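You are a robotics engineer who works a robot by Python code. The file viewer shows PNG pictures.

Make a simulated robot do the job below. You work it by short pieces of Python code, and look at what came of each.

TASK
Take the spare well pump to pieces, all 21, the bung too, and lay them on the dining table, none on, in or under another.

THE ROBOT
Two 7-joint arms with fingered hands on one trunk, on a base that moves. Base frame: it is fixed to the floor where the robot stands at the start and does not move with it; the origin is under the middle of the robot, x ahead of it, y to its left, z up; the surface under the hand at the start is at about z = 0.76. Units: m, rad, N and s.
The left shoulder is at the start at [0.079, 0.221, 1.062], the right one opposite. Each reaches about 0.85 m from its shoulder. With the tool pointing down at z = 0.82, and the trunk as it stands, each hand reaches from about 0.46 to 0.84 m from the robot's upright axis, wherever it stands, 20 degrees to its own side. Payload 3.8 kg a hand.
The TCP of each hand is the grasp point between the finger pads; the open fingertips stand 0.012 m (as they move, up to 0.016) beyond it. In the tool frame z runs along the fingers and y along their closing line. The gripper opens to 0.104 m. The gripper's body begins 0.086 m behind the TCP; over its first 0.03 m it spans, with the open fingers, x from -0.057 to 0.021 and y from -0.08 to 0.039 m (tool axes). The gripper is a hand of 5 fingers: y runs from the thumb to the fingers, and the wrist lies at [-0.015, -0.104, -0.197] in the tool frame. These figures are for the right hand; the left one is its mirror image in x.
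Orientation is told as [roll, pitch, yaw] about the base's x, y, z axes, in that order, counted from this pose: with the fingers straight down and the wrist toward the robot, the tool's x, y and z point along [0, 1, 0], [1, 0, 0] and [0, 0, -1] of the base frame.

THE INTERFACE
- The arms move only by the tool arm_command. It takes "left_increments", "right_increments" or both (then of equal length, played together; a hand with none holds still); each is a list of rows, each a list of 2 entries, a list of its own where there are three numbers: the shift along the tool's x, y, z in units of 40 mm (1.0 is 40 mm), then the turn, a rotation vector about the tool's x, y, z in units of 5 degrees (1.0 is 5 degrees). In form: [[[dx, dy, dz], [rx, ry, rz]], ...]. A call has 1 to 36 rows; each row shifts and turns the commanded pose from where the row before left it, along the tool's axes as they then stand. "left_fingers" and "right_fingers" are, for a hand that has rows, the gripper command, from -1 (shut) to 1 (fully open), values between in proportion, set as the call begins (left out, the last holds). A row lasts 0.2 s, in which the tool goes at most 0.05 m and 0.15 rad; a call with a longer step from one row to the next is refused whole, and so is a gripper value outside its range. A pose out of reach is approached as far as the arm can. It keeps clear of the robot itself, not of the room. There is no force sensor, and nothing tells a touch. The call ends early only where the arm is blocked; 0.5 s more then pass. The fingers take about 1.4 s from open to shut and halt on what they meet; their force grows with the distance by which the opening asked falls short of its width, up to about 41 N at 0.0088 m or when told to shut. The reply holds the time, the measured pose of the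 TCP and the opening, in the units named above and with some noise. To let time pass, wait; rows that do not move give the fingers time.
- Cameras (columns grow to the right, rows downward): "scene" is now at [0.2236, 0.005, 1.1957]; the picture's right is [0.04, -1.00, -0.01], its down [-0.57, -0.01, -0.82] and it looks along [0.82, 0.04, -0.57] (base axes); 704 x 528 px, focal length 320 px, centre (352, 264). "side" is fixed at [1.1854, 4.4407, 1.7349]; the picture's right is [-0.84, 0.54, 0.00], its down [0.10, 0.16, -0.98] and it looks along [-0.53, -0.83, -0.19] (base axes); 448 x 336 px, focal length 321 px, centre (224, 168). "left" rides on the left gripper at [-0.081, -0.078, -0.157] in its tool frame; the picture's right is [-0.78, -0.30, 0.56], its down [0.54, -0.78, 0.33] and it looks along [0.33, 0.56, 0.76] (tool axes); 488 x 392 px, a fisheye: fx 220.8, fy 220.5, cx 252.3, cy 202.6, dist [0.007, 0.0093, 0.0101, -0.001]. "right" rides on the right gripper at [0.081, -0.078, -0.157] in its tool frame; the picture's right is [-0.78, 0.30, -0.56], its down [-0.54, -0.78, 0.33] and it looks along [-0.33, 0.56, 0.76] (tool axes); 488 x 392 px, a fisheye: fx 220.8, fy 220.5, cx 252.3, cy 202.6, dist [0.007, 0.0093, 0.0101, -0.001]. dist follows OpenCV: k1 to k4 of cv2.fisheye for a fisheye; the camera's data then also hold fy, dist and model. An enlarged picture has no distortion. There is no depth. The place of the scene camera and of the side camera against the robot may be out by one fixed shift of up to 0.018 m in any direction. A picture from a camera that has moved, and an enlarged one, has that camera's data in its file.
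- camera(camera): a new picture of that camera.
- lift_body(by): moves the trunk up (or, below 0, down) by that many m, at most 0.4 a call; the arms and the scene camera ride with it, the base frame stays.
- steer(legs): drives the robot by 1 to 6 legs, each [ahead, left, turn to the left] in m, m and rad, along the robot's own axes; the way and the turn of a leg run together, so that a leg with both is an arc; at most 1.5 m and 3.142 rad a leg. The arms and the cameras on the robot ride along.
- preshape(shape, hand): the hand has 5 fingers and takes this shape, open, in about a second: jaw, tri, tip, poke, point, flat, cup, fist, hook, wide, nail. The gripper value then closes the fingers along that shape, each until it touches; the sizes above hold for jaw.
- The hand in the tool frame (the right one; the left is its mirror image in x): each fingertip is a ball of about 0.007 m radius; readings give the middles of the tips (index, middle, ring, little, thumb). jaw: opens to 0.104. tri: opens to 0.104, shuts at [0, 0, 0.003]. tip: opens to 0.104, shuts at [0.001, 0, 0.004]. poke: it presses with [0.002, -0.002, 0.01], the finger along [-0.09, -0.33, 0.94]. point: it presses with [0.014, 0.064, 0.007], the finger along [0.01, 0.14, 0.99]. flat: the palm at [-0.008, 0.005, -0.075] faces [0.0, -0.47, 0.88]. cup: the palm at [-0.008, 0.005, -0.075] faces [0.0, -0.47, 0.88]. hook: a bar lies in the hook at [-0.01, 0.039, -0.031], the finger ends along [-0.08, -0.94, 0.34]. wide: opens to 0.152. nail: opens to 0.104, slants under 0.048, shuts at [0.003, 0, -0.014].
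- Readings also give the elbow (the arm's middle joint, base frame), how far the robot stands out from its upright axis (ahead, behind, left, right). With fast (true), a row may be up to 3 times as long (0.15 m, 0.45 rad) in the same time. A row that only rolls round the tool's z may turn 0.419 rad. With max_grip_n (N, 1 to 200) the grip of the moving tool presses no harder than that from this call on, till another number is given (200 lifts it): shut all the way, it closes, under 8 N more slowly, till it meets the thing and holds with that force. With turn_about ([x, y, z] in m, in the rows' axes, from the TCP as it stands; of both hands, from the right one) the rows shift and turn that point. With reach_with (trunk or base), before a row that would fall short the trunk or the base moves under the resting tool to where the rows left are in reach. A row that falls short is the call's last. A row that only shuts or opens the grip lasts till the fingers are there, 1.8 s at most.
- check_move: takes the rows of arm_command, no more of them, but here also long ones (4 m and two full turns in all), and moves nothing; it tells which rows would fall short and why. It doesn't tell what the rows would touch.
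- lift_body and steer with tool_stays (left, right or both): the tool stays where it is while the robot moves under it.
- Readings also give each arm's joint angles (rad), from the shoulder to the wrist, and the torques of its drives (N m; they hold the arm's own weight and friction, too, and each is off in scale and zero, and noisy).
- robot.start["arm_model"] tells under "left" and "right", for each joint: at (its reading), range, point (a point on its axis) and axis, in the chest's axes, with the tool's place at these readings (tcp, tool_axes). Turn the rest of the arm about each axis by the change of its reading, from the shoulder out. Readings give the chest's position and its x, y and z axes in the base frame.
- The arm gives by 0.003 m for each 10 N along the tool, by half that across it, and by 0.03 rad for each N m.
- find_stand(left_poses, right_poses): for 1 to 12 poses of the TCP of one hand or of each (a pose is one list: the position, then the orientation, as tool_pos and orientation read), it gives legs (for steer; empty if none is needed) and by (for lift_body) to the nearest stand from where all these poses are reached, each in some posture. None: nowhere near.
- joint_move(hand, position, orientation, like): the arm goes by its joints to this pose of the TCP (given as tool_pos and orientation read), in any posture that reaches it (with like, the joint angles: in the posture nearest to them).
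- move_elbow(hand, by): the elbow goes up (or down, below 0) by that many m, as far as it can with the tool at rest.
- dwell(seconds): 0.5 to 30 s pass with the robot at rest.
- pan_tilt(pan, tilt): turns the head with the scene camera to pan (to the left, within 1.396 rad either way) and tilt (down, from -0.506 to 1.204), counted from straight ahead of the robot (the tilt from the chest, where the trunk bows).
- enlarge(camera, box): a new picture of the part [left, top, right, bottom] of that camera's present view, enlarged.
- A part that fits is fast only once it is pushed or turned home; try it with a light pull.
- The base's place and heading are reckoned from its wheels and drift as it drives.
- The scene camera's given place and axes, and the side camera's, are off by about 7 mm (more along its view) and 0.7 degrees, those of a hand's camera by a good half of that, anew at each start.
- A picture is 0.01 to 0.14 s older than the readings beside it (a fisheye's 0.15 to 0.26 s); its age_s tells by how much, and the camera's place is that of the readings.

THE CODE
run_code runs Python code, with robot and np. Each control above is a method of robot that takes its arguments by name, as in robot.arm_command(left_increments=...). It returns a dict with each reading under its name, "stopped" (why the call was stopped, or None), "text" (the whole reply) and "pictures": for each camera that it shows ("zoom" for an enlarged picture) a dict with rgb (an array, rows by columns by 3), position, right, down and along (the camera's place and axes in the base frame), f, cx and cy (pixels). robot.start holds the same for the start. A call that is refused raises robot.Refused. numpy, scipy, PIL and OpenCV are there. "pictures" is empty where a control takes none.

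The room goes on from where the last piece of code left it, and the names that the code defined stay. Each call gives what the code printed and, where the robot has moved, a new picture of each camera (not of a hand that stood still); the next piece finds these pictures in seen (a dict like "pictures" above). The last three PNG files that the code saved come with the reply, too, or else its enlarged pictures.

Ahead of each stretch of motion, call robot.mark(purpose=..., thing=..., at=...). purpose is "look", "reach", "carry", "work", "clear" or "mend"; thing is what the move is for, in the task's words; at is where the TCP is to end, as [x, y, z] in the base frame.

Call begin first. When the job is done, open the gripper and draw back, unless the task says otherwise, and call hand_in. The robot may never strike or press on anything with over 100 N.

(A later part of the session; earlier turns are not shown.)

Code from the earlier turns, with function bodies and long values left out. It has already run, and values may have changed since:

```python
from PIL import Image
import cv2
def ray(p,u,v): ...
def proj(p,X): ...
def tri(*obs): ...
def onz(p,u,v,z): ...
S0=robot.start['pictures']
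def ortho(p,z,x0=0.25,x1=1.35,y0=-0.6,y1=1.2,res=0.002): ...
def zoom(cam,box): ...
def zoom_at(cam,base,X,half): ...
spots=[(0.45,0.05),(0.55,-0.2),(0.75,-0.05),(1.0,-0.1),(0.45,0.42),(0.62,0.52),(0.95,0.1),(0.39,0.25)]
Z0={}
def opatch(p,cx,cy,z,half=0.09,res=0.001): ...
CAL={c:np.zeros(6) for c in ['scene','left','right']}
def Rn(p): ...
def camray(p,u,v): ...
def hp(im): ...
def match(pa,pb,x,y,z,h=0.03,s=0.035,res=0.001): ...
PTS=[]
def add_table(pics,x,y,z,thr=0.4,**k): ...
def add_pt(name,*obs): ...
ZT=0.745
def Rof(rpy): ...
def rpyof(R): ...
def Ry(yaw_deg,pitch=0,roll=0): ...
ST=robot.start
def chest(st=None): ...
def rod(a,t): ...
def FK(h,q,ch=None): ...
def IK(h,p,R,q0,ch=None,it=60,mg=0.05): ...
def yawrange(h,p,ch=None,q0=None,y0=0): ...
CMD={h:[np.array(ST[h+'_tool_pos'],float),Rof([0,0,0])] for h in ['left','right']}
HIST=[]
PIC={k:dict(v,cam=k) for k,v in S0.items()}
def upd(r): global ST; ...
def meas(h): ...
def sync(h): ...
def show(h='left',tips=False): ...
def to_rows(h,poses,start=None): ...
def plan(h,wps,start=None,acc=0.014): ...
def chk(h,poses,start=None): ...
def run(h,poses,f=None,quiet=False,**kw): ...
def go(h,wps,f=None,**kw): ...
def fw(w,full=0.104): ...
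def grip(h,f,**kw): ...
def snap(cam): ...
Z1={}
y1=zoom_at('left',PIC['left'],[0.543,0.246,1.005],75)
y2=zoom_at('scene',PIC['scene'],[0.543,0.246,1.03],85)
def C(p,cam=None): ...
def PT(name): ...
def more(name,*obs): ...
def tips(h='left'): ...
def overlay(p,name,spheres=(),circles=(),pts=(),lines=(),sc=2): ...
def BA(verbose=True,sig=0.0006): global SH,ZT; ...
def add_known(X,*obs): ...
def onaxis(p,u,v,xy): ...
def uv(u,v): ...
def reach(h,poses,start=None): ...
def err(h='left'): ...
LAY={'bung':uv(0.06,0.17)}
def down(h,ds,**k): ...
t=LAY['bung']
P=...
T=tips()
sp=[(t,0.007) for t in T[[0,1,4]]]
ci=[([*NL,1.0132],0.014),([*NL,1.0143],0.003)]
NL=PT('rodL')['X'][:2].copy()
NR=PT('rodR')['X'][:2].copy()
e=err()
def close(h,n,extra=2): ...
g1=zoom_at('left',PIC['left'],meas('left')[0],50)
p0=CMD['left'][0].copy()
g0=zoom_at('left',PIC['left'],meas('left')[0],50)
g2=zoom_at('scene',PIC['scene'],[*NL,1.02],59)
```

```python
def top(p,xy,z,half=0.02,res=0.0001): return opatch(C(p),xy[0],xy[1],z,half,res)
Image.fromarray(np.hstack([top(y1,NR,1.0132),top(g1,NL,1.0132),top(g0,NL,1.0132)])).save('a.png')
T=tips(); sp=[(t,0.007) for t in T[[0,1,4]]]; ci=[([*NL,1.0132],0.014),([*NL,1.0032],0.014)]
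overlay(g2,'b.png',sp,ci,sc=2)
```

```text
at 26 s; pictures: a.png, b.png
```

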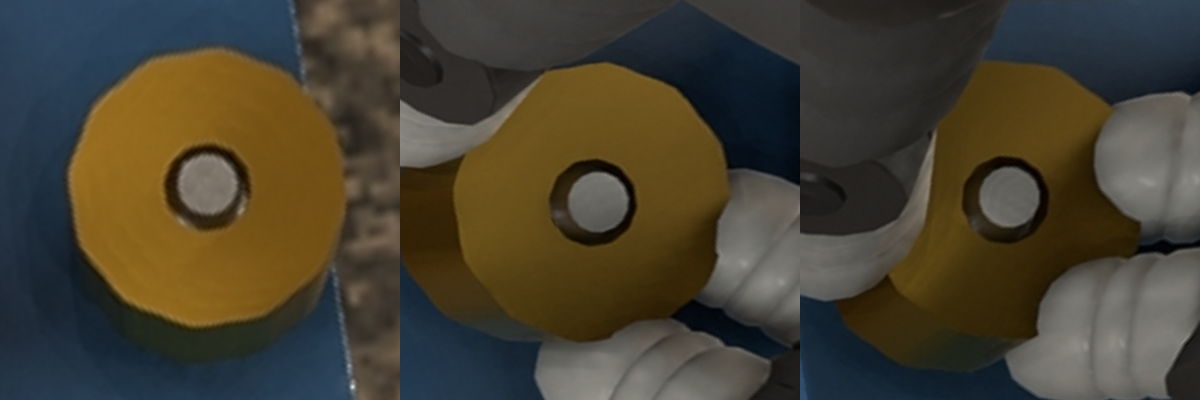

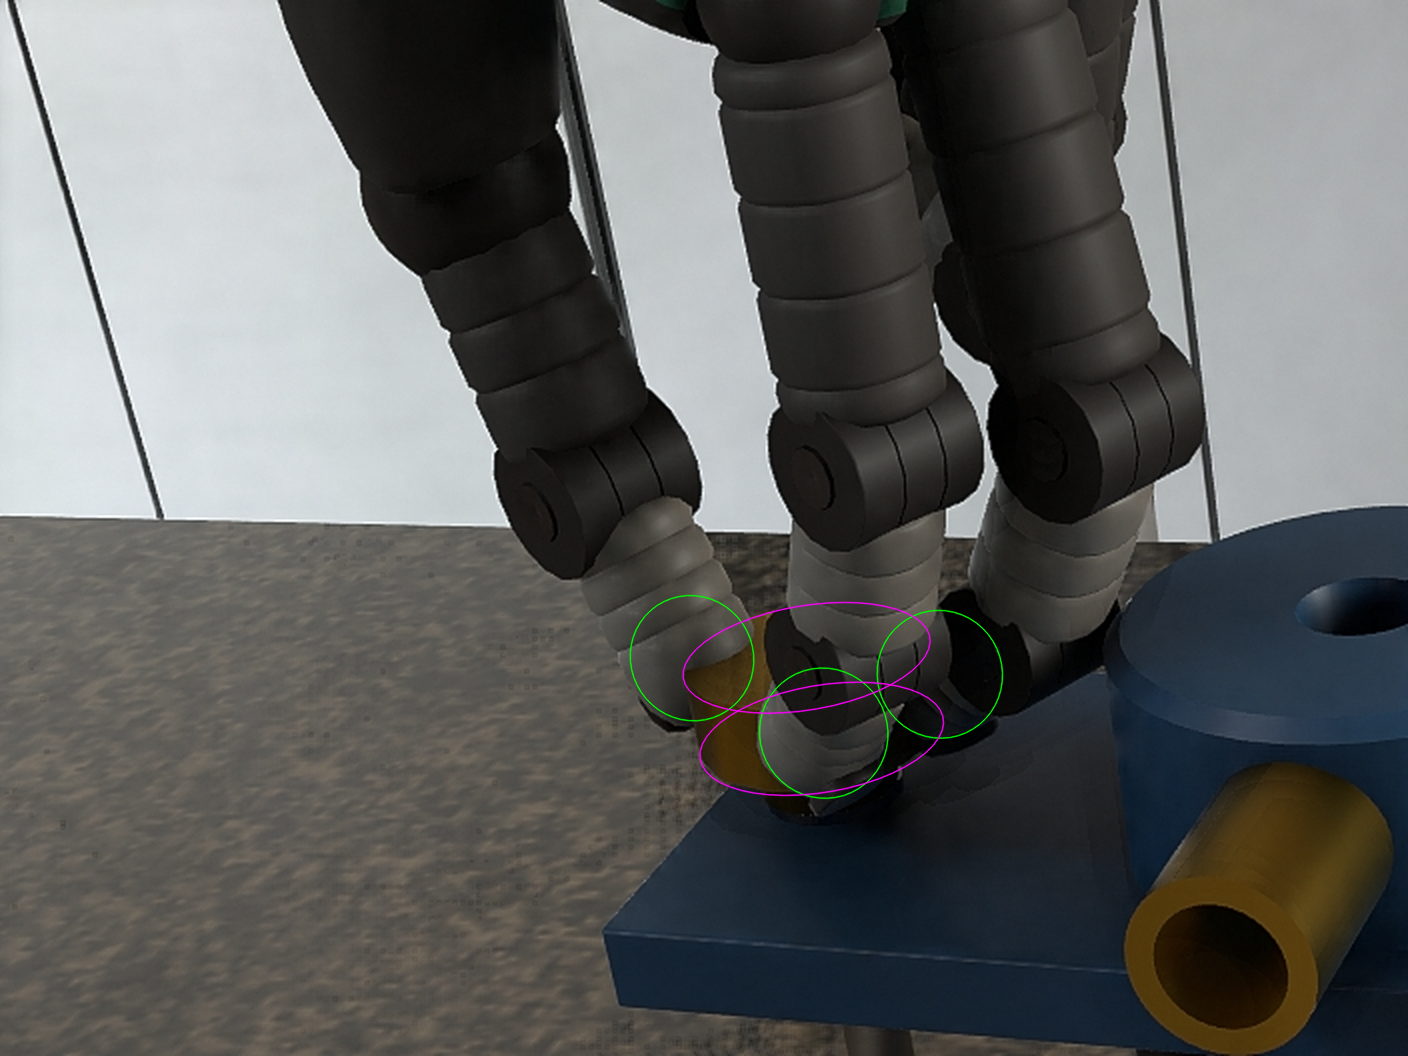

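```python
def ease(a,b,vmax,acc):
    d=abs(b-a); t=np.linspace(0,1,400); 
    s=np.linspace(0,d,400); v=np.minimum(vmax,np.minimum(np.sqrt((acc/3)**2+2*acc*s),np.sqrt((acc/3)**2+2*acc*(d-s))))
    T=np.concatenate([[0],np.cumsum(np.diff(s)/(0.5*(v[1:]+v[:-1])))]); N=int(np.ceil(T[-1]))
    return a+np.sign(b-a)*np.interp(np.linspace(0,T[-1],N+1)[1:],T,s)
ys=ease(-100,65,13,5); print(len(ys))
P=[(np.array([*NL,1.0138+0.0005*(y+100)/165])+[0.0003,0.0005,0],Ry(y)) for y in ys]; print(chk('left',P)[:60])
run('left',P); show('left',True)
snap('scene');snap('left')
g0=zoom_at('left',PIC['left'],meas('left')[0],50); g2=zoom_at('scene',PIC['scene'],[*NL,1.02],59)
Image.fromarray(np.hstack([top(g1,NL,1.0132),top(g0,NL,1.0132)])).save('a.png'); overlay(g2,'b.png',[],ci,sc=2);overlay(g0,'c.png',[],ci,sc=2)
```

```text
15
every row is in reach
left fingertips at the last pose, as n
t=29.5 left pos [0.527  0.3113 1.0139] rpy [-0.1  0.1 65.3] err mm [ 1.1 -2.  -0.4] [-0.1 -0.   0.3] w 0.0154 stop None
t=29.5 left pos [0.527  0.3113 1.0139] rpy [-0.1  0.1 65.3] err mm [ 1.1 -2.  -0.4] [-0.1 -0.   0.3] w 0.0154 stop None
  tips [[-0.0081, 0.012, 0.0028], [0.009, 0.0131, 0.0024], [0.0257, -0.0031, -0.0662], [0.0367, -0.0051, -0.0708], [-0.0041, -0.015, 0.0025]] 
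  q [-0.222, 2.374, 0.649, 1.869, 1.627, -1.578, 1.873] tau [10.58, 4.44, 5.37, -3.49, 0.13, -0.98, -0.21] chest [0.0421, -0.0008, 1.0716]
at 29 s; pictures: scene, left, side, a.png, b.png, c.png
```

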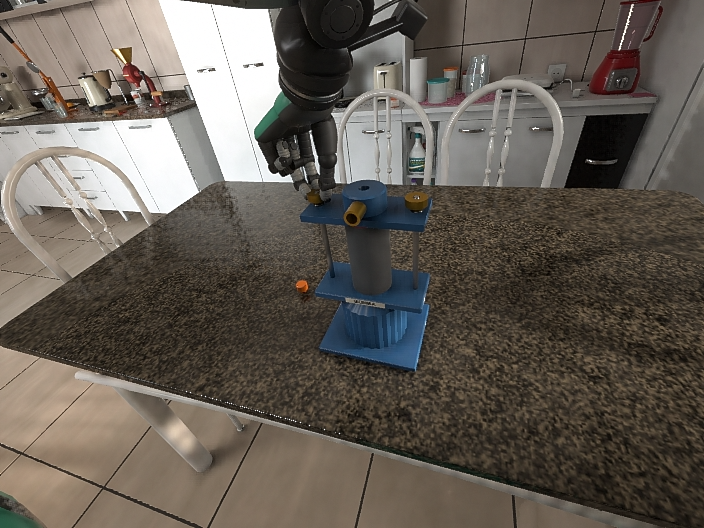

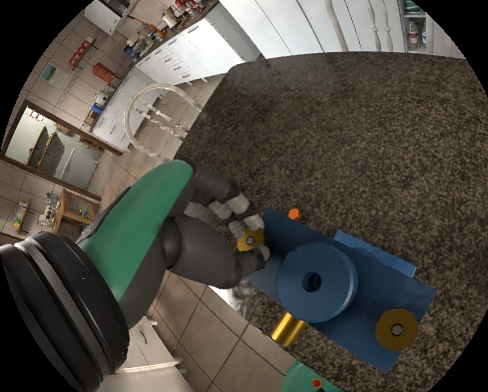

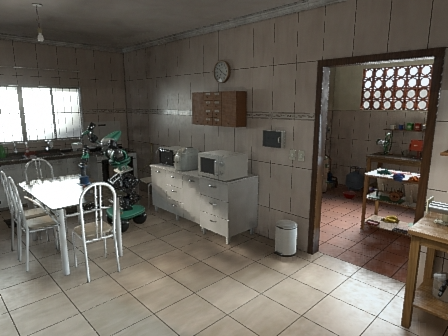

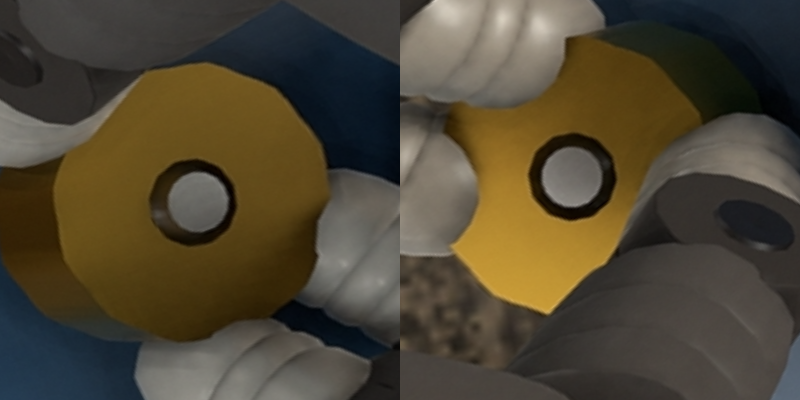

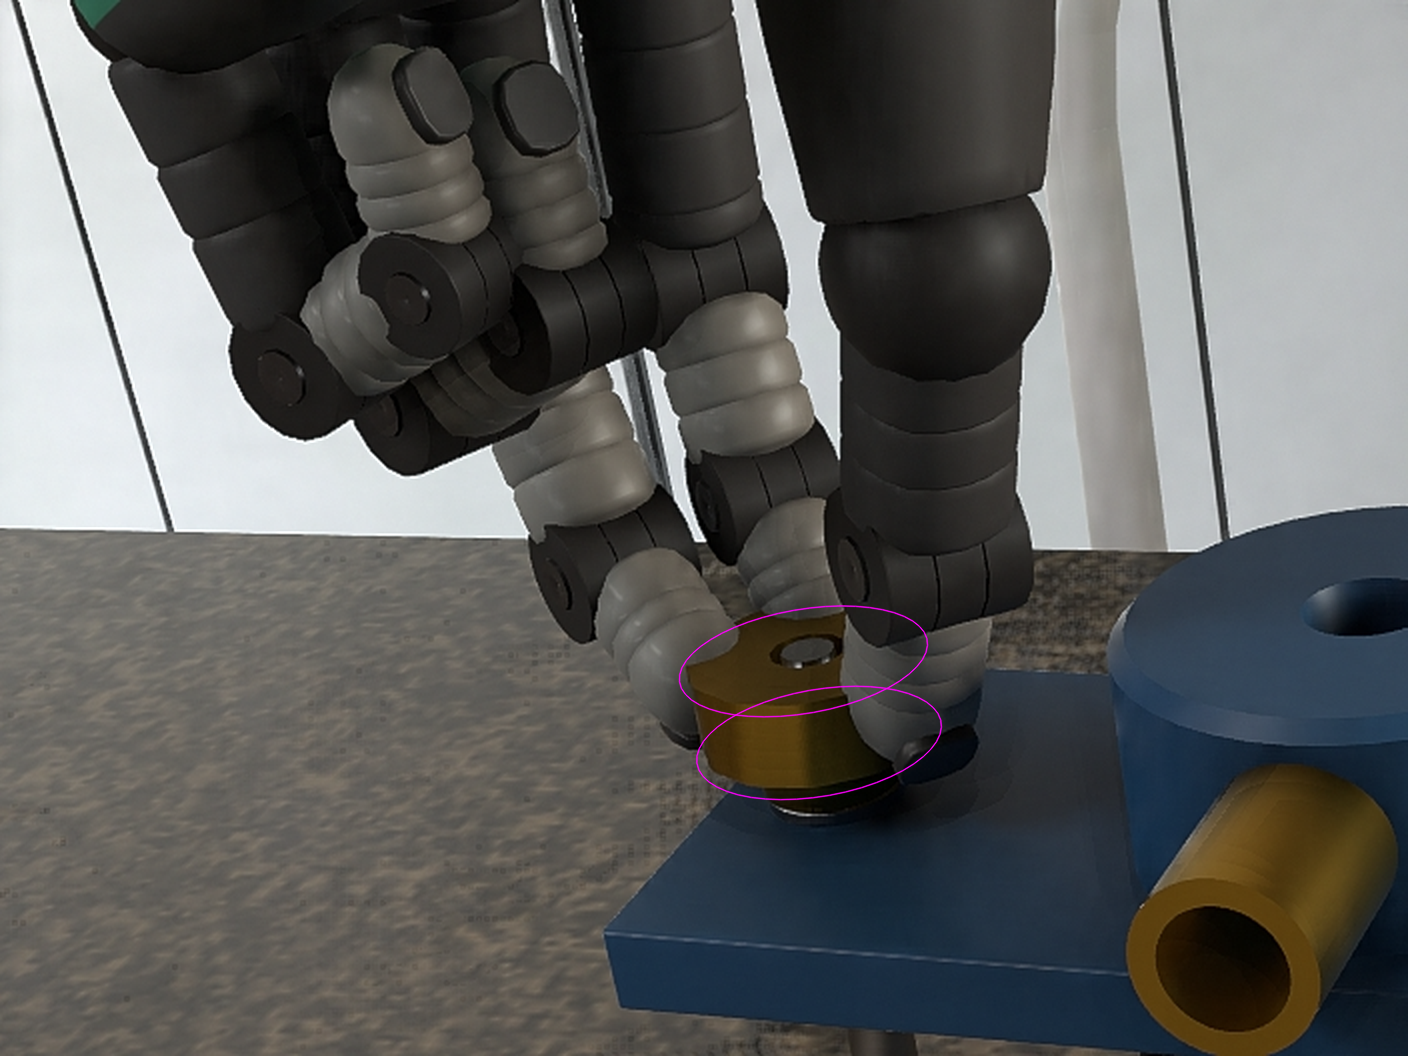

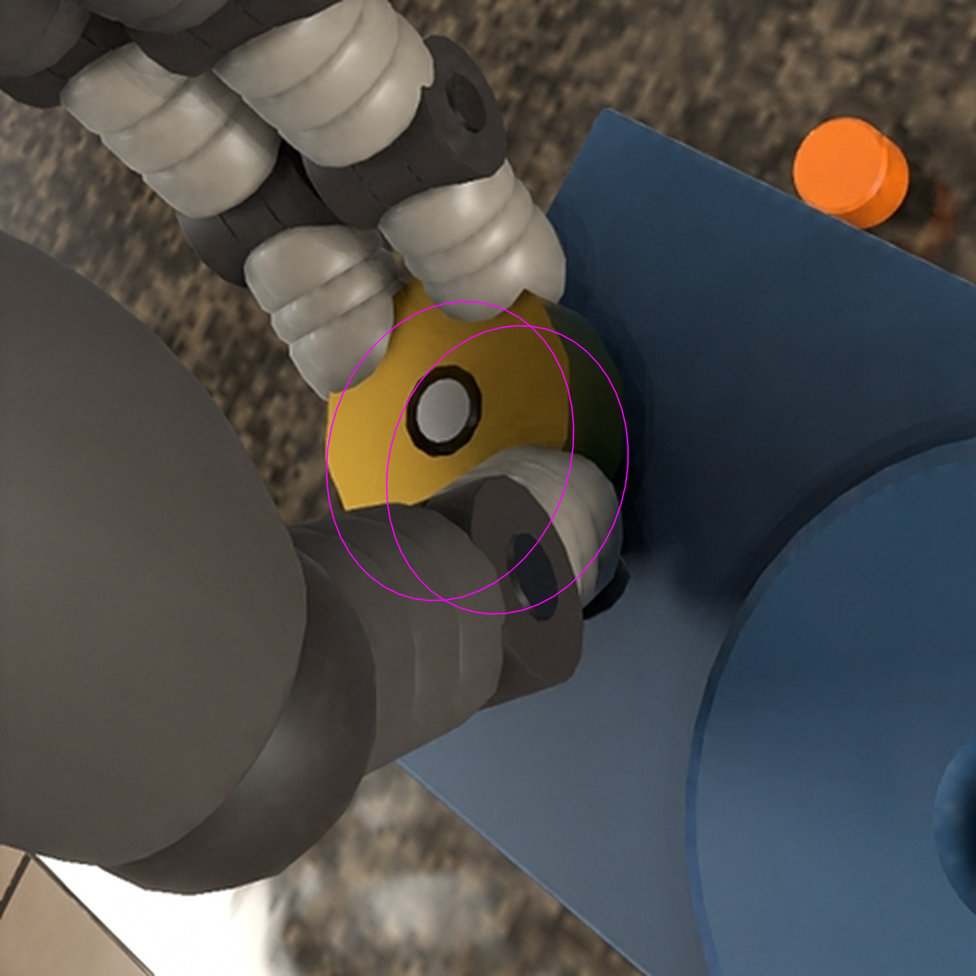

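```python
p,R=meas('left')
print(R.T@(g0['position']-p), R.T@g0['along'])
T=tips(); sp=[(t,0.007) for t in T[[0,1,4]]]
overlay(g0,'a.png',sp,ci,sc=2)
gr=zoom_at('left',PIC['left'],[*NR,1.014],45); overlay(gr,'b.png',[],[([*NR,1.0132],0.014),([*NR,1.0143],0.003)],sc=1)
for s in [(0.62,0.52),(0.75,-0.05),(0.95,0.1)]:
    a=zoom_at('left',PIC['left'],[*s,0.76],45)
    print([match(C(a),C(b),*s,ZT,h=0.02,s=0.015) for b in (Z0['left',spots.index(s)],Z1['left',spots.index(s)])])
print(ST['robot x, y, heading'],ST['chest axes'],HIST[-2]['chest axes'],robot.start['chest axes'])
```

```text
[-0.08129793 -0.07605118 -0.15746699] [0.33228557 0.55956346 0.75935049]
[(np.float64(0.6200452284924686), np.float64(0.5188004484921694), np.float32(0.96176666)), (np.float64(0.6236958028376103), np.float64(0.5145746051073075), np.float32(0.9328743))]
[None, None]
[None, None]
[-0.0011, 0.0006, 0.001] [[0.9697, 0.0001, -0.2442], [0.0, 1.0, 0.0005], [0.2442, -0.0004, 0.9697]] [[0.9704, -0.0001, -0.2414], [0.0, 1.0, -0.0004], [0.2414, 0.0004, 0.9704]] [[0.97, 0.0, -0.243], [0.0, 1.0, -0.0001], [0.243, 0.0001, 0.97]]
at 29 s; pictures: a.png, b.png
```

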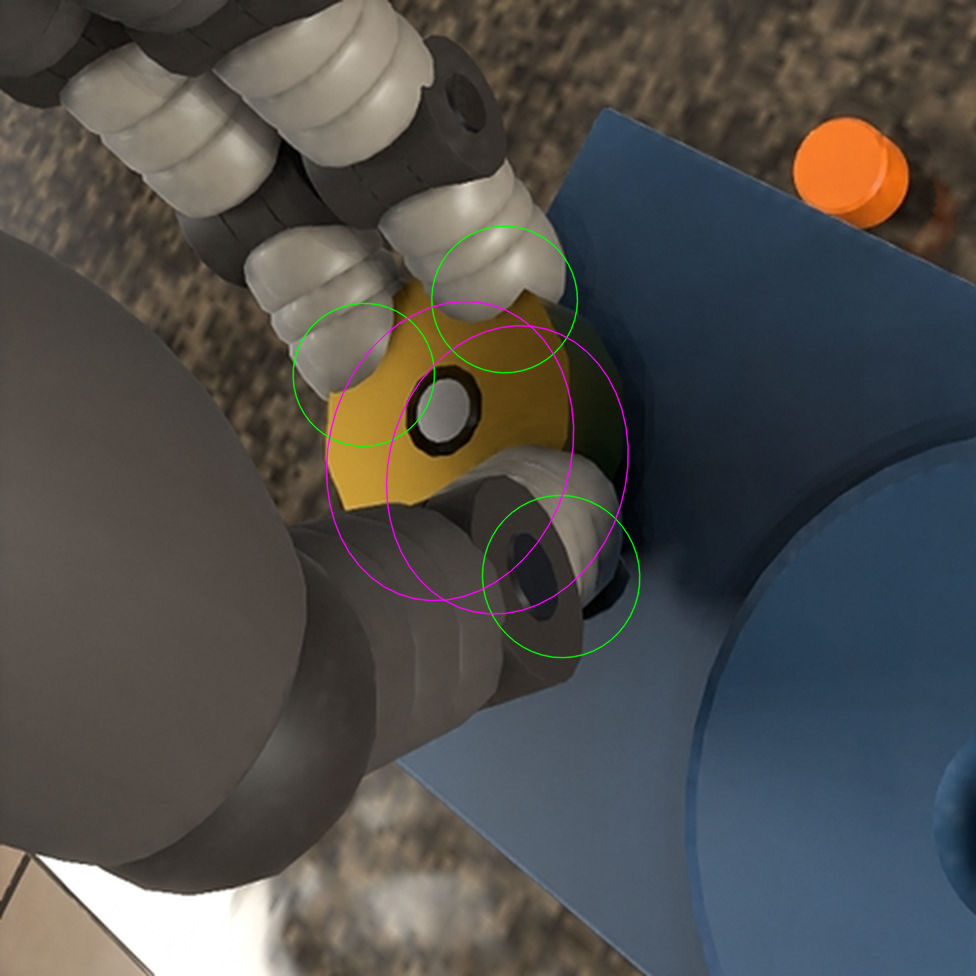

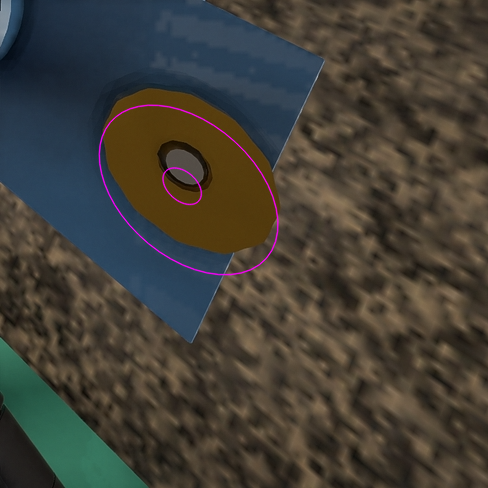

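```python
for i in range(3):
    r=robot.camera(camera='left'); p_=r['pictures']['left']
    print([k for k in r.keys()][:8], p_['position'],p_['along'],p_['right'],p_['age_s'], r.get('left_tool_pos'), r.get('left_orientation'))
print(r['text'][:800])
print('last move pic',seen['left']['position'],ST['pictures'].keys(), ST['left_tool_pos'],ST['left_orientation'])
for nm,pic,st in [('start',S0['left'],robot.start),('y1',y1,HIST[2]),('g1',g1,HIST[-3]),('g0',g0,HIST[-1])]:
    p=np.array(st['left_tool_pos']);R=Rof(st['left_orientation'])
    print(nm,st['time'],(R.T@(pic['position']-p)).round(4),(R.T@pic['along']).round(4),(R.T@pic['right']).round(4))
```

```text
['stopped', 'text', 'taken', 'pictures'] [0.5691 0.2086 1.1716] [-0.0682  0.6455 -0.7608] [ 0.5805 -0.5945 -0.5565] 0.234 None None
['stopped', 'text', 'taken', 'pictures'] [0.5691 0.2086 1.1716] [-0.0682  0.6455 -0.7608] [ 0.5805 -0.5945 -0.5565] 0.234 None None
['stopped', 'text', 'taken', 'pictures'] [0.5691 0.2086 1.1716] [-0.0682  0.6455 -0.7608] [ 0.5805 -0.5945 -0.5565] 0.234 None None
taken
last move pic [0.5691 0.2086 1.1716] dict_keys([]) [0.527, 0.3113, 1.0139] [-0.001, 0.002, 1.14]
start 0.0 [-0.0804 -0.0775 -0.1567] [0.3335 0.554  0.7628] [-0.7759 -0.2982  0.5559]
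y1 4.5 [-0.0811 -0.0778 -0.157 ] [0.3337 0.5559 0.7614] [-0.7763 -0.2962  0.5565]
g1 24.4 [-0.0818 -0.0787 -0.1577] [0.3346 0.5566 0.7604] [-0.7755 -0.2958  0.5578]
g0 29.5 [-0.0813 -0.0761 -0.1575] [0.3323 0.5596 0.7594] [-0.7752 -0.2967  0.5579]
at 29 s; pictures: none, as the robot has not moved
```

```python
p_,R_=np.array(HIST[2]['left_tool_pos']),Rof(HIST[2]['left_orientation'])
MNT={'left':(R_.T@(y1['position']-p_),R_.T@Rn(y1))}
p_,R_=np.array(robot.start['right_tool_pos']),Rof(robot.start['right_orientation'])
MNT['right']=(R_.T@(S0['right']['position']-p_),R_.T@Rn(S0['right']))
def tie(p,st=None):
    h=p['cam']
    if h not in MNT or 'given' in p: return p
    if st is None:
        L=[robot.start]+HIST
        st=min(L[::-1],key=lambda s:np.linalg.norm(np.array(s[h+'_tool_pos'])+Rof(s[h+'_orientation'])@MNT[h][0]-p['position']))
    t,R=np.array(st[h+'_tool_pos']),Rof(st[h+'_orientation'])
    p['given']={k:p[k] for k in ('position','right','down','along')}
    Rc=R@MNT[h][1]; p['position']=t+R@MNT[h][0]; p['right'],p['down'],p['along']=Rc[:,0],Rc[:,1],Rc[:,2]
    return p
more('rodL',(g0,443/2,410/2),(g1,146,193)); more('rodR',(gr,185,166))
for s in [(0.62,0.52),(0.66,0.40),(0.8,0.3),(0.72,0.7)]:
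    a=zoom_at('left',PIC['left'],[*s,0.76],45); b=zoom_at('scene',PIC['scene'],[*s,0.76],59)
    print(add_table([a,b,Z0['left',5],Z1['left',5],Z0['scene',5],Z1['scene',5]],*s,ZT,thr=0.75,h=0.02,s=0.015))
print('GIVEN'); BA()
for P in PTS:
    for o in P['obs']: tie(o[0])
print('TIED'); BA()
Image.fromarray(np.zeros((8,8,3),np.uint8)).save('a.png')
```

```text
[(np.float64(0.0009), np.float64(-0.0046), 0.92), (np.float64(0.0001), np.float64(-0.0012), 0.96), (np.float64(0.0037), np.float64(-0.0054), 0.93), (np.float64(0.0011), np.float64(-0.0039), 0.94), (np.float64(0.001), np.float64(-0.0044), 0.93)]
[(np.float64(0.0029), np.float64(0.0129), 0.24), (np.float64(-0.0015), np.float64(-0.0013), 0.94), (np.float64(-0.0071), np.float64(0.0134), 0.21), (np.float64(0.0011), np.float64(-0.0019), 0.16), (np.float64(0.0029), np.float64(0.0133), 0.24)]
[(np.float64(-0.0017), np.float64(-0.0057), 0.95), None, None, None, None]
[(np.float64(0.0023), np.float64(-0.007), 0.91), (np.float64(-0.0107), np.float64(-0.0111), 0.03), (np.float64(0.0052), np.float64(-0.008), 0.48), (np.float64(0.0027), np.float64(-0.006), 0.84), (np.float64(0.0024), np.float64(-0.0067), 0.9)]
GIVEN
rms 0.88 max 13.9 ZT 0.7599 +- 0.0007 views 10 pts 59 SH [-0.0035  0.0043  0.002 ]
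viewdev [('left', [2.4, -0.3, -1.2, 0.1, -0.8, 0.1]), ('scene', [-0.0, 0.4, -0.2, 0.1, -0.0, 0.0]), ('right', [0.1, -0.2, 0.2, -0.0, -0.0, -0.1]), ('left', [-4.5, -2.4, -1.0, 0.2, -0.5, -0.3]), ('scene', [-0.1, 0.1, 0.8, -0.0, 0.1, -0.1]), ('left', [2.0, -0.1, -2.0, 0.5, 0.1, 0.3]), ('left', [1.2, 3.9, 3.7, -0.5, 0.7, -0.2]), ('left', [-0.7, 0.1, -0.0, 0.0, 0.2, -0.0]), ('left', [-0.6, -1.1, 0.6, -0.3, 0.3, 0.2]), ('scene', [0.3, -0.4, -0.7, -0.0, -0.0, 0.1])]
scene [ 0.0141  0.0042 -0.0065 -0.0065 -0.0038  0.009 ] [0.0009 0.0015 0.0013 0.0014 0.0044 0.0021]
left [-0.0018  0.0033  0.0001  0.0014  0.0024  0.0047] [0.0011 0.0009 0.0014 0.0004 0.0003 0.0005]
right [ 0.0012 -0.0029  0.0027 -0.0047 -0.0003 -0.0091] [0.0016 0.0014 0.0017 0.0007 0.0006 0.0007]
rodL [0.5259 0.3134 1.0139] [0.0002 0.0002 0.0006] [ 1.1  1.1  2.8  0.5  1.2  1.3 13.9  0.3]
rodR [0.5478 0.1838 1.0129] [0.0003 0.0003 0.0006] [1.3 0.6 0.9 5.3 1.  0.9]
bung [0.5362 0.2485 1.0346] [0.0003 0.0003 0.0006] [1.9 3.2 0.8 0.7 0.7]
headFR [0.5161 0.1645 0.9951] [0.0003 0.0003 0.0006] [0.6 0.8 5.2 0.9 0.3]
headFL [0.4907 0.322  0.995 ] [0.0003 0.0003 0.0006] [1.3 2.1 0.6 0.8]
headBR [0.5827 0.1754 0.995 ] [0.0004 0.0003 0.0006] [0.8 0.5 0.5 0.8]
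known [-0.1  0.4 -0. ]
known [-0.2  0.7  0.1]
known [ 0.7  0.7 -0. ]
TIED
rms 0.66 max 5.0 ZT 0.7587 +- 0.0007 views 10 pts 59 SH [-0.0049  0.0029  0.0026]
viewdev [('left', [0.2, 0.4, 0.3, 0.1, -0.4, 0.1]), ('scene', [0.3, 0.4, -0.3, 0.1, -0.0, 0.0]), ('right', [0.1, -0.1, 0.1, -0.0, 0.0, -0.1]), ('left', [-4.3, -2.7, -1.4, 0.4, -0.8, -0.3]), ('scene', [-0.1, 0.2, 0.9, -0.0, 0.0, -0.1]), ('left', [1.5, 0.3, -2.1, 0.7, 0.3, 0.2]), ('left', [4.0, 2.8, 2.9, -0.8, 0.4, 0.2]), ('left', [-1.2, -0.6, 0.1, -0.2, 0.4, -0.1]), ('left', [-0.2, -0.0, 0.2, -0.1, 0.1, -0.1]), ('scene', [0.1, -0.5, -0.7, -0.0, -0.0, 0.1])]
scene [ 0.0135  0.0046 -0.007  -0.0064 -0.0041  0.0094] [0.0009 0.0015 0.0013 0.0014 0.0044 0.0021]
left [-0.0015  0.0042 -0.0002  0.0014  0.0022  0.004 ] [0.0012 0.0009 0.0014 0.0004 0.0003 0.0005]
right [ 0.001  -0.0023  0.0022 -0.0034  0.0003 -0.0099] [0.0016 0.0014 0.0017 0.0007 0.0006 0.0007]
rodL [0.526  0.3128 1.0137] [0.0002 0.0002 0.0006] [1.4 0.9 2.3 0.7 1.4 2.4 4.5 0.6]
rodR [0.5474 0.1825 1.0132] [0.0003 0.0003 0.0006] [0.8 1.1 1.7 2.4 1.1 1.7]
bung [0.5362 0.2478 1.0345] [0.0003 0.0003 0.0006] [2.2 3.1 1.3 1.3 0.8]
headFR [0.5161 0.1635 0.9948] [0.0004 0.0003 0.0006] [0.8 1.  5.2 1.3 0.5]
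headFL [0.4907 0.3215 0.9947] [0.0003 0.0003 0.0006] [1.3 2.3 0.6 0.8]
headBR [0.5831 0.1744 0.9947] [0.0004 0.0003 0.0006] [0.9 0.3 0.8 1. ]
known [ 0.1 -0.1 -0. ]
known [-0.   0.2  0.1]
known [ 0.8  0.2 -0.1]
at 29 s; pictures: a.png
```

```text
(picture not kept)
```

```python
def upd(r):
    global ST
    ST=r; HIST.append({k:v for k,v in r.items() if k!='pictures'})
    for k,v in r.get('pictures',{}).items(): PIC[k]=tie(dict(v,cam=k),r)
    return r
def zoom(cam,box):
    p=dict(robot.enlarge(camera=cam,box=[int(round(b)) for b in box])['pictures']['zoom']); p['cam']=cam; return tie(p,ST)
def snap(cam):
    p=tie(dict(robot.camera(camera=cam)['pictures'][cam],cam=cam),ST); PIC[cam]=p; return p
def zat(cam,X,half=None):
    half=half or (59 if cam=='scene' else 45)
    return zoom_at(cam,C(snap(cam)),X,half)
def side(p,xy,z0,z1,hw=0.03,res=0.0001,off=0.0):
    """picture rectified onto the upright plane through xy that faces the camera"""
    q=C(p); d=np.array(xy)-q['position'][:2]; d/=np.linalg.norm(d); r=np.array([d[1],-d[0]])
    s=np.arange(-hw,hw,res); z=np.arange(z1,z0,-res); S,Z=np.meshgrid(s,z)
    P=np.column_stack([np.array(xy)-off*d+S.ravel()[:,None]*r,Z.ravel()]); u=proj(q,P).astype(np.float32)-0.5
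    im=cv2.remap(p['rgb'],u[:,0].reshape(S.shape),u[:,1].reshape(S.shape),cv2.INTER_CUBIC)
    st=0.005 if res<0.00015 else 0.01
    for zz in np.arange(np.ceil(z0/st)*st,z1,st):
        y=int(round((z1-zz)/res)); cv2.line(im,(0,y),(14,y),(0,255,0),1); cv2.putText(im,f'{zz*1000:.0f}',(16,y+4),cv2.FONT_HERSHEY_SIMPLEX,0.4,(0,255,0),1)
    return im
def gam(im,g=0.7): return (255*(im/255.)**g).astype(np.uint8)
NL=PT('rodL')['X'][:2].copy(); NR=PT('rodR')['X'][:2].copy(); ax=(NL+NR)/2
def windback(N,z,y1,y0,lift=0.008,w=0.038,b=(0,0)):
    p0=CMD['left'][0].copy(); ys=ease(y1,y0,21,8); n=len(ys); P=[(p0,Ry(y1))]
    tgt=np.array([N[0]+b[0],N[1]+b[1],z]); top_=max(z+lift,p0[2])
    for i,y in enumerate(ys):
        s=(i+1)/n; p=p0*(1-s)+tgt*s; k=min(1,(i+1)/3,(n-1-i)/3); p[2]=p[2]*(1-k)+top_*k
        P.append((p,Ry(y)))
    return run('left',P,fw(w))
def stroke(N,z,y0,y1,rise,n=10,b=(0,0),pull=0.0):
    p0=CMD['left'][0].copy(); ys=ease(y0,y1,15,6); P=[(p0,Ry(y0))]; tgt=np.array([N[0]+b[0],N[1]+b[1],z+rise])
    for y in ys:
        s=(y-y0)/(y1-y0); P.append((p0*(1-s)+tgt*s+[0,0,pull*max(0,(s-0.75)/0.25)],Ry(y)))
    return run('left',P,-1,max_grip_n=n)
SV=[gam(side(y2,NL,0.98,1.025,0.022)),gam(side(g2,NL,0.98,1.025,0.022))]
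windback(NL,1.0140,65,-130,b=(-0.0003,0))
stroke(NL,1.0140,-130,70,0.001,b=(-0.0006,0.0012)); show('left',True)
g2=zat('scene',[*NL,1.02]); SV.append(gam(side(g2,NL,0.98,1.025,0.022))); Image.fromarray(np.hstack(SV)).save('a.png')
g0=zat('left',meas('left')[0]); overlay(g0,'b.png',[],[([*NL,1.0137],0.003)],sc=1)
```

```text
Traceback (most recent call last):
  File "code29", line 38, in <module>
    windback(NL,1.0140,65,-130,b=(-0.0003,0))
    ~~~~~~~~^^^^^^^^^^^^^^^^^^^^^^^^^^^^^^^^^
  File "code29", line 31, in windback
    return run('left',P,fw(w))
  File "code9", line 57, in run
    r=upd(robot.arm_command(**a,**kw))
          ~~~~~~~~~~~~~~~~~^^^^^^^^^^
Refused: row 3 steps farther than a row can; nothing moved
at 29 s; pictures: scene, side
```

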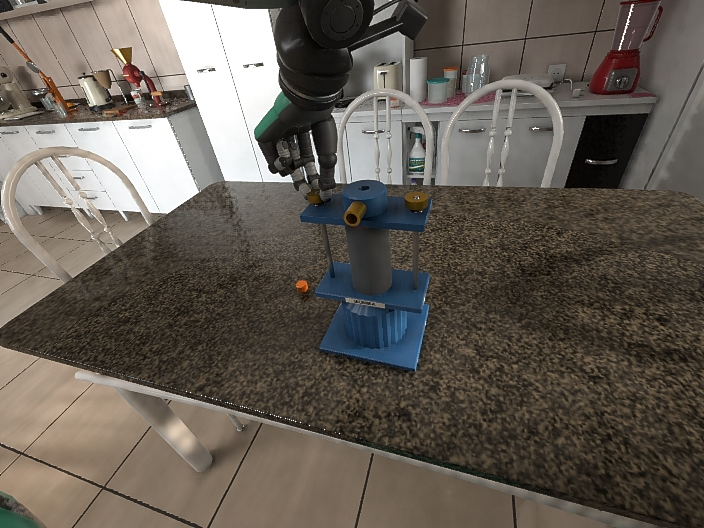

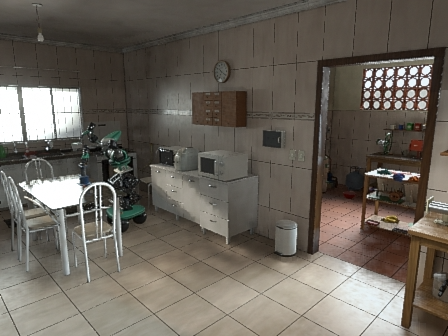

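```python
def rollpath(y0,y1,vmax):
    s=np.sign(y1-y0); a=[4,8.2]; mid=abs(y1-y0)-2*sum(a); n=max(1,int(np.ceil(mid/vmax+0.5)))
    w=np.ones(n); w[0]=w[-1]=0.75 if n>2 else 1
    return y0+s*np.cumsum(a+list(w/w.sum()*mid)+a[::-1])
def windback(N,z,y1,y0,lift=0.012,w=0.038,b=(0,0)):
    p0=CMD['left'][0].copy(); ys=rollpath(y1,y0,21); n=len(ys); P=[(p0,Ry(y1))]
    tgt=np.array([N[0]+b[0],N[1]+b[1],z]); up=tgt+[0,0,lift]
    for i,y in enumerate(ys):
        p=up
        if i==0: p=0.5*(p0+up)
        if i==n-1: p=tgt+[0,0,lift*0.6]
        P.append((p,Ry(y)))
    P+=[(tgt+[0,0,lift*0.2],Ry(y0)),(tgt,Ry(y0))]
    return run('left',P,fw(w))
def stroke(N,z,y0,y1,rise,n=10,b=(0,0),pull=0.0):
    p0=CMD['left'][0].copy(); ys=rollpath(y0,y1,15); m=len(ys); P=[(p0,Ry(y0))]; tgt=np.array([N[0]+b[0],N[1]+b[1],z+rise])
    for i,y in enumerate(ys):
        s={0:0.25,m-2:0.75,m-1:1}.get(i,0.5)
        P.append((p0*(1-s)+tgt*s+[0,0,pull*max(0,(s-0.5)*2)],Ry(y)))
    return run('left',P,-1,max_grip_n=n)
windback(NL,1.0145,65,-130,b=(-0.0003,0))
stroke(NL,1.0145,-130,70,0.001,b=(-0.0006,0.0012)); show('left',True)
g2=zat('scene',[*NL,1.02]); SV.append(gam(side(g2,NL,0.98,1.025,0.022))); Image.fromarray(np.hstack(SV)).save('a.png')
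g0=zat('left',meas('left')[0]); overlay(g0,'b.png',[],[([*NL,1.0137],0.003)],sc=1)
```

```text
t=34.0 left pos [0.5244 0.3121 1.0136] rpy [-1.000e-01 -1.000e-01 -1.297e+02] err mm [-1.3 -0.7 -0.9] [-0.   0.1  0.3] w 0.0397 stop None
t=38.6 left pos [0.528  0.3133 1.0162] rpy [-0.7 -0.4 69.8] err mm [ 2.6 -0.7  0.7] [ 0.1 -0.8 -0.2] w 0.0168 stop None
t=38.6 left pos [0.528  0.3133 1.0162] rpy [-0.7 -0.4 69.8] err mm [ 2.6 -0.7  0.7] [ 0.1 -0.8 -0.2] w 0.0168 stop None
  tips [[-0.0092, 0.0111, 0.0029], [0.0095, 0.0139, 0.0039], [0.025, -0.0029, -0.0668], [0.0371, -0.0052, -0.0703], [-0.0016, -0.0157, 0.0029]] 
  q [-0.236, 2.4, 0.649, 1.847, 1.646, -1.604, 1.944] tau [10.22, 4.17, 5.39, -2.68, 0.62, -1.18, -0.26] chest [0.0405, 0.0011, 1.0737]
at 39 s; pictures: scene, left, side, a.png, b.png
```

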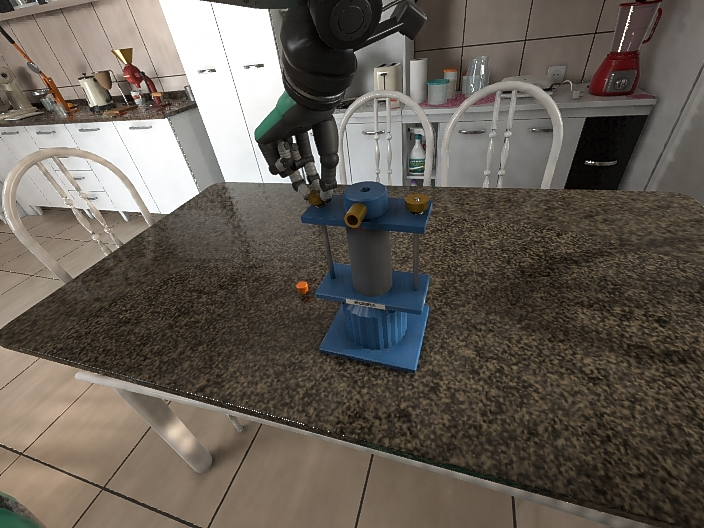

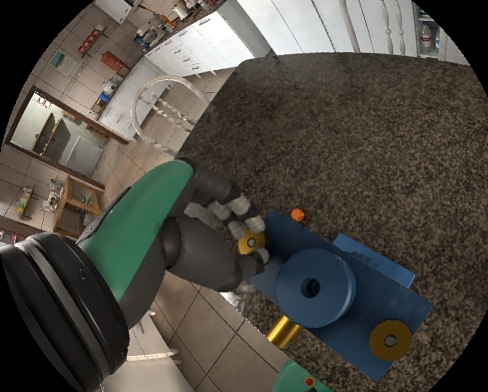

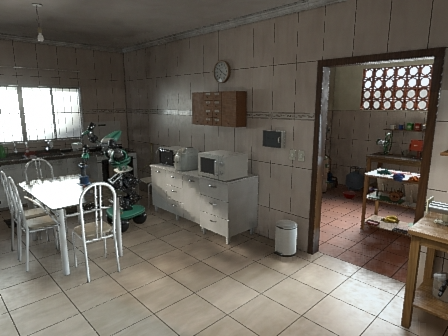

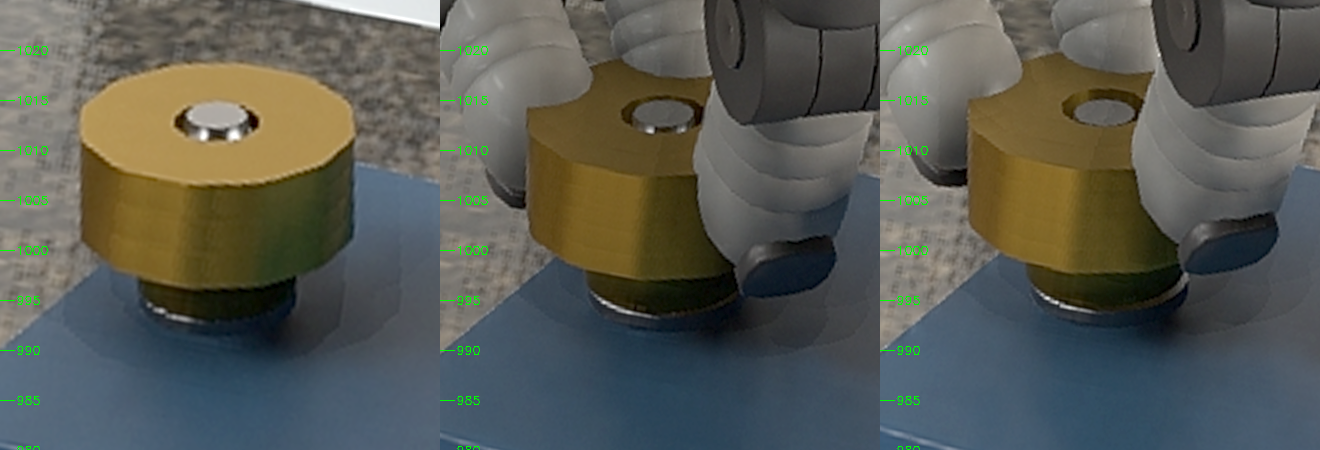

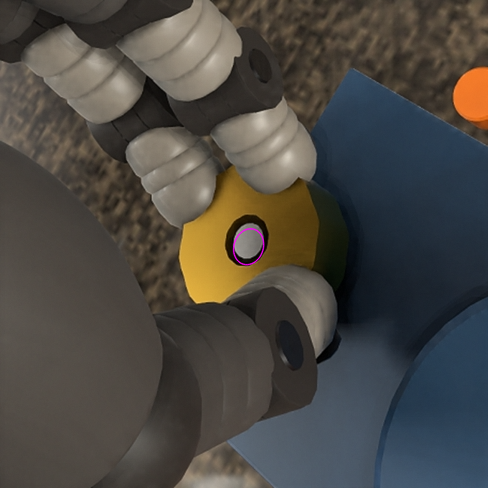

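```python
def nutz(p,N):
    im=side(p,N,0.99,1.05,0.022).astype(float); im[:,:50]=0
    g=(im[...,0]>1.6*im[...,2]+4)&(im[...,0]>=im[...,1]*0.9)
    zs=[]
    for c in list(range(112,132,3)):
        col=g[:,c]; runs=np.where(np.convolve(col,np.ones(25),'same')>=24)[0]
        if len(runs): zs.append(1.05-(runs.max()+12)*1e-4)
    return np.median(zs) if zs else np.nan
zb0=nutz(y2,NL); print('base',zb0,nutz(g2,NL)-zb0)
NS=2; rise=nutz(g2,NL)-zb0
def cycle(N,zb0,rise,y0,y1,b0=(0.0004,0.0004),b1=(-0.0012,0.001)):
    z=1.0135+rise
    windback(N,z,y1,y0,b=b0)
    stroke(N,z,y0,y1,0.0007,b=b1,pull=0.0025)
    g=zat('scene',[*N,1.02]); r=nutz(g,N)-zb0
    SV.append(gam(side(g,N,0.985,1.035,0.02))); Image.fromarray(np.hstack(SV[-4:])).save('a.png')
    return r
SV=[]
for k in range(2):
    r=cycle(NL,zb0,rise,-130,70); NS+=1; print(NS,'rise',round(r,4),'step',round(r-rise,4))
    if not r-rise<0.0016: break
    rise=r
```

```text
base 0.9979 0.0019000000000000128
t=43.1 left pos [0.525  0.3135 1.0146] rpy [-1.0e-01 -1.0e-01 -1.3e+02] err mm [-1.4  0.3 -0.8] [ 0.   0.1 -0. ] w 0.0382 stop None
t=47.7 left pos [0.5274 0.313  1.0155] rpy [-0.6 -0.1 69.8] err mm [ 2.6 -0.8 -3.1] [-0.1 -0.6 -0.2] w 0.0168 stop None
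3 rise 0.0025 step 0.0006
t=52.2 left pos [0.5268 0.3117 1.0156] rpy [   0.     0.2 -130.1] err mm [ 0.4 -1.5 -0.4] [ 0.2 -0.1 -0.1] w 0.0384 stop None
t=57.0 left pos [0.525  0.3133 1.0165] rpy [-0.4 -0.1 69.8] err mm [ 0.2 -0.5 -2.7] [-0.1 -0.4 -0.2] w 0.0173 stop None
4 rise 0.0031 step 0.0006
at 57 s; pictures: scene, side, a.png
```

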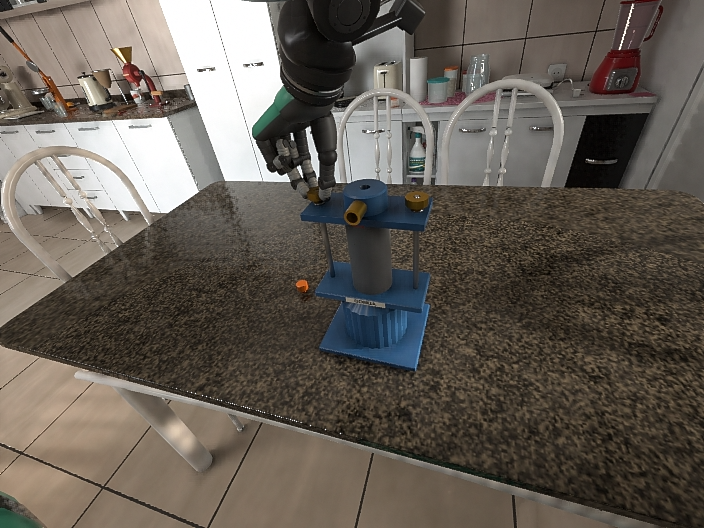

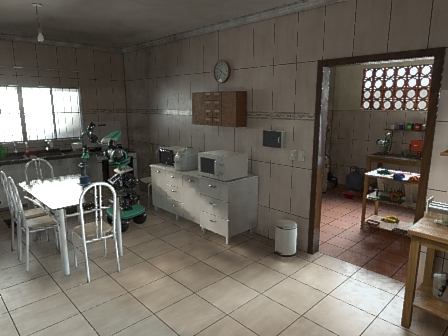

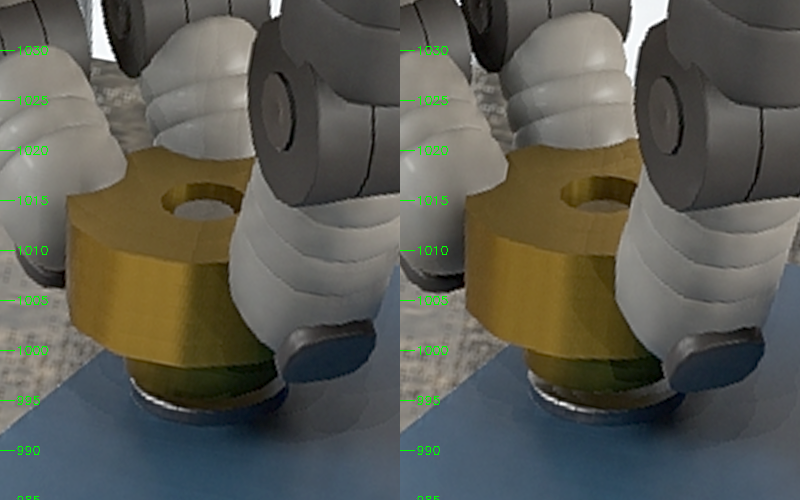

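```python
def cycle(N,zb0,rise,y0,y1,b0=(0.0004,0.0004),b1=(-0.0008,0.0008),pull=0.002):
    z=1.0135+rise
    windback(N,z,y1,y0,b=b0)
    stroke(N,z,y0,y1,0.0007,b=b1,pull=pull)
    g=zat('scene',[*N,1.02]); r=nutz(g,N)-zb0
    SV.append(gam(side(g,N,0.985,1.035,0.02))); Image.fromarray(np.hstack(SV[-4:])).save('a.png')
    return r
for k in range(3):
    r=cycle(NL,zb0,rise,-130,70); NS+=1; print(NS,'rise',round(r,4),'step',round(r-rise,4),'ez',err()[2].round(4))
    if not (0.0002<r-rise<0.0014) or err()[2]>-0.0008: break
    rise=r
```

```text
t=61.6 left pos [0.5259 0.3123 1.0159] rpy [-1.000e-01 -2.000e-01 -1.299e+02] err mm [-0.5 -0.9 -0.7] [-0.1  0.2  0.1] w 0.0369 stop None
t=66.4 left pos [0.5271 0.3116 1.0175] rpy [-0.5 -0.3 70. ] err mm [ 1.9 -2.  -1.8] [ 0.1 -0.5  0. ] w 0.0163 stop None
5 rise 0.0039 step 0.0008 ez -0.0018
t=70.7 left pos [0.5269 0.3125 1.0159] rpy [ 1.000e-01 -3.000e-01 -1.297e+02] err mm [ 0.5 -0.7 -1.5] [-0.3  0.1  0.3] w 0.0389 stop None
t=75.4 left pos [0.5271 0.313  1.0191] rpy [-0.2 -0.3 69.8] err mm [ 1.9 -0.6 -1. ] [ 0.2 -0.3 -0.2] w 0.0192 stop None
6 rise 0.0045 step 0.0006 ez -0.001
t=79.9 left pos [0.5269 0.3108 1.019 ] rpy [   0.2    0.  -130.1] err mm [ 0.5 -2.4  1. ] [-0.1 -0.1 -0.1] w 0.0387 stop None
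t=84.6 left pos [0.5257 0.3145 1.0193] rpy [-0.2 -0.1 70.1] err mm [ 0.5  0.9 -1.4] [-0.  -0.2  0.1] w 0.0172 stop None
7 rise 0.0054 step 0.0009 ez -0.0014
at 85 s; pictures: scene, side, a.png
```

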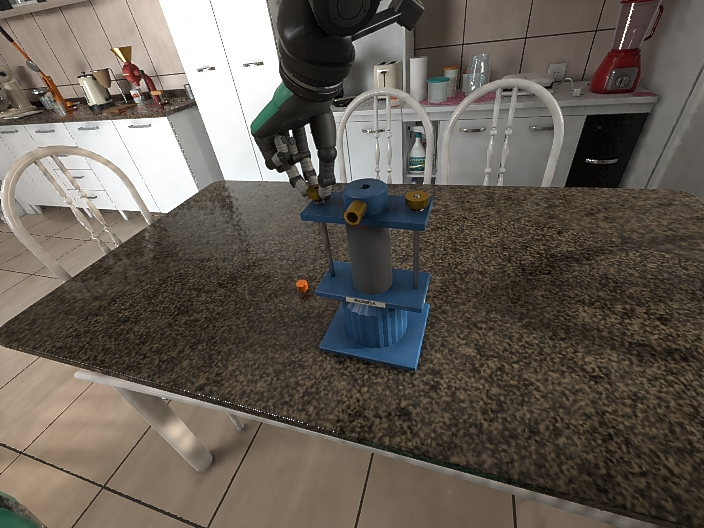

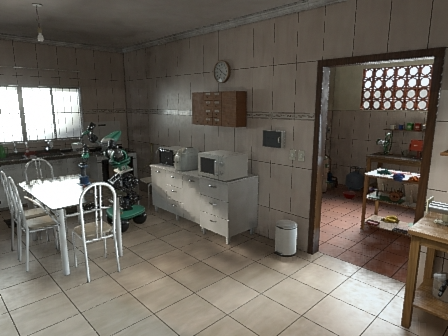

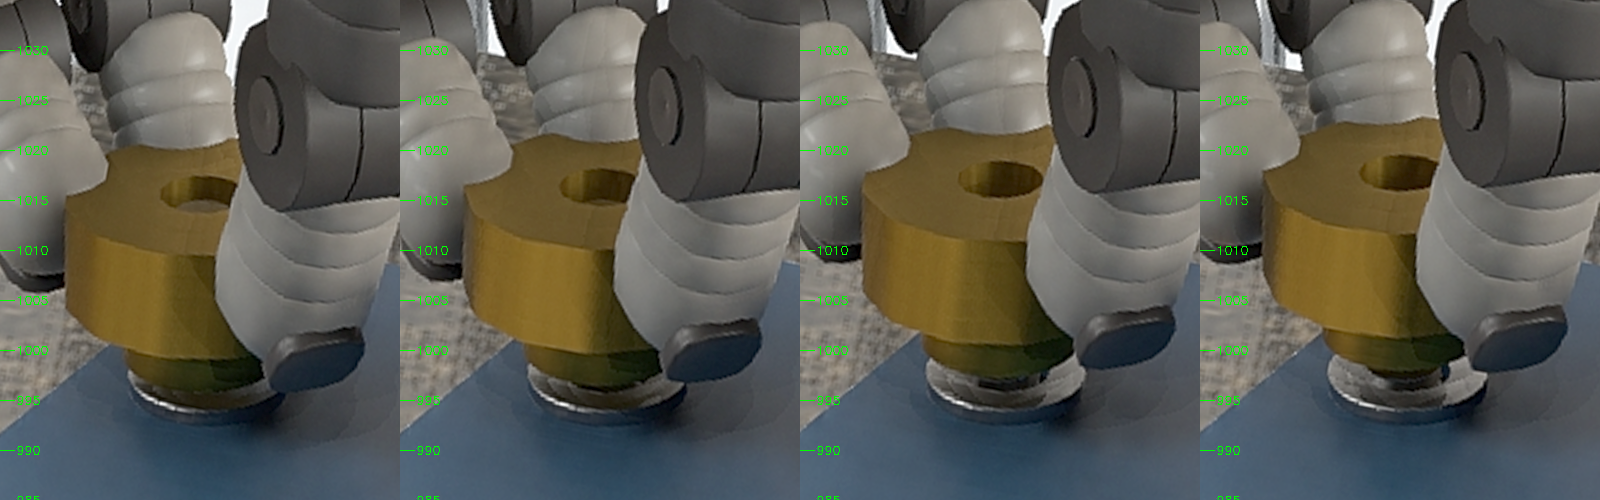

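```python
print(ST['robot x, y, heading'],ST['chest position'],ST['head pan, tilt'])
def cycle(N,zb0,rise,y0,y1,b0=(0.0,0.0008),b1=(-0.0008,0.0004),pull=0.0018):
    z=1.0135+rise
    windback(N,z,float(np.degrees(rpyof(CMD['left'][1])[2])),y0,b=b0,lift=float(np.clip(0.013-rise,0.002,0.012)))
    stroke(N,z,y0,y1,0.0008,b=b1,pull=pull)
    g=zat('scene',[*N,1.02]); r=nutz(g,N)-zb0
    SV.append(gam(side(g,N,0.985,1.035,0.02))); Image.fromarray(np.hstack(SV[-4:])).save('a.png')
    return r
print(chk('left',[(CMD['left'][0],Ry(y)) for y in (80,90,100,110,120)])[:400])
for k in range(4):
    r=cycle(NL,zb0,rise,-130,85); NS+=1; print(NS,'rise',round(r,4),'step',round(r-rise,4),'ez',err()[2].round(4))
    if not (0.0002<r-rise<0.0015): break
    rise=r
```

```text
[-0.0011, 0.0006, 0.001] [0.0411, 0.0014, 1.0714] [0.499, 0.45]
every row is in reach
left fingertips at the last pose, as now bent (base frame): [[0.526, 0.33, 1.015], [0.511, 0.32, 1.016], [0.506, 0.296, 1.086], [0.496, 0.289, 1.091], [0.536, 0.296, 1.017]]
t=89.0 left pos [0.5274 0.313  1.0182] rpy [ 1.0e-01 -1.0e-01 -1.3e+02] err mm [ 1.4 -0.6 -0.7] [-0.1 -0.  -0. ] w 0.0392 stop None
t=93.8 left pos [0.5262 0.3131 1.0223] rpy [-0.1  0.  85. ] err mm [ 1.  -0.1  0.8] [-0.  -0.1  0. ] w 0.0185 stop None
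8 rise 0.0054 step 0.0 ez 0.0008
at 94 s; pictures: scene, left, side, a.png
```

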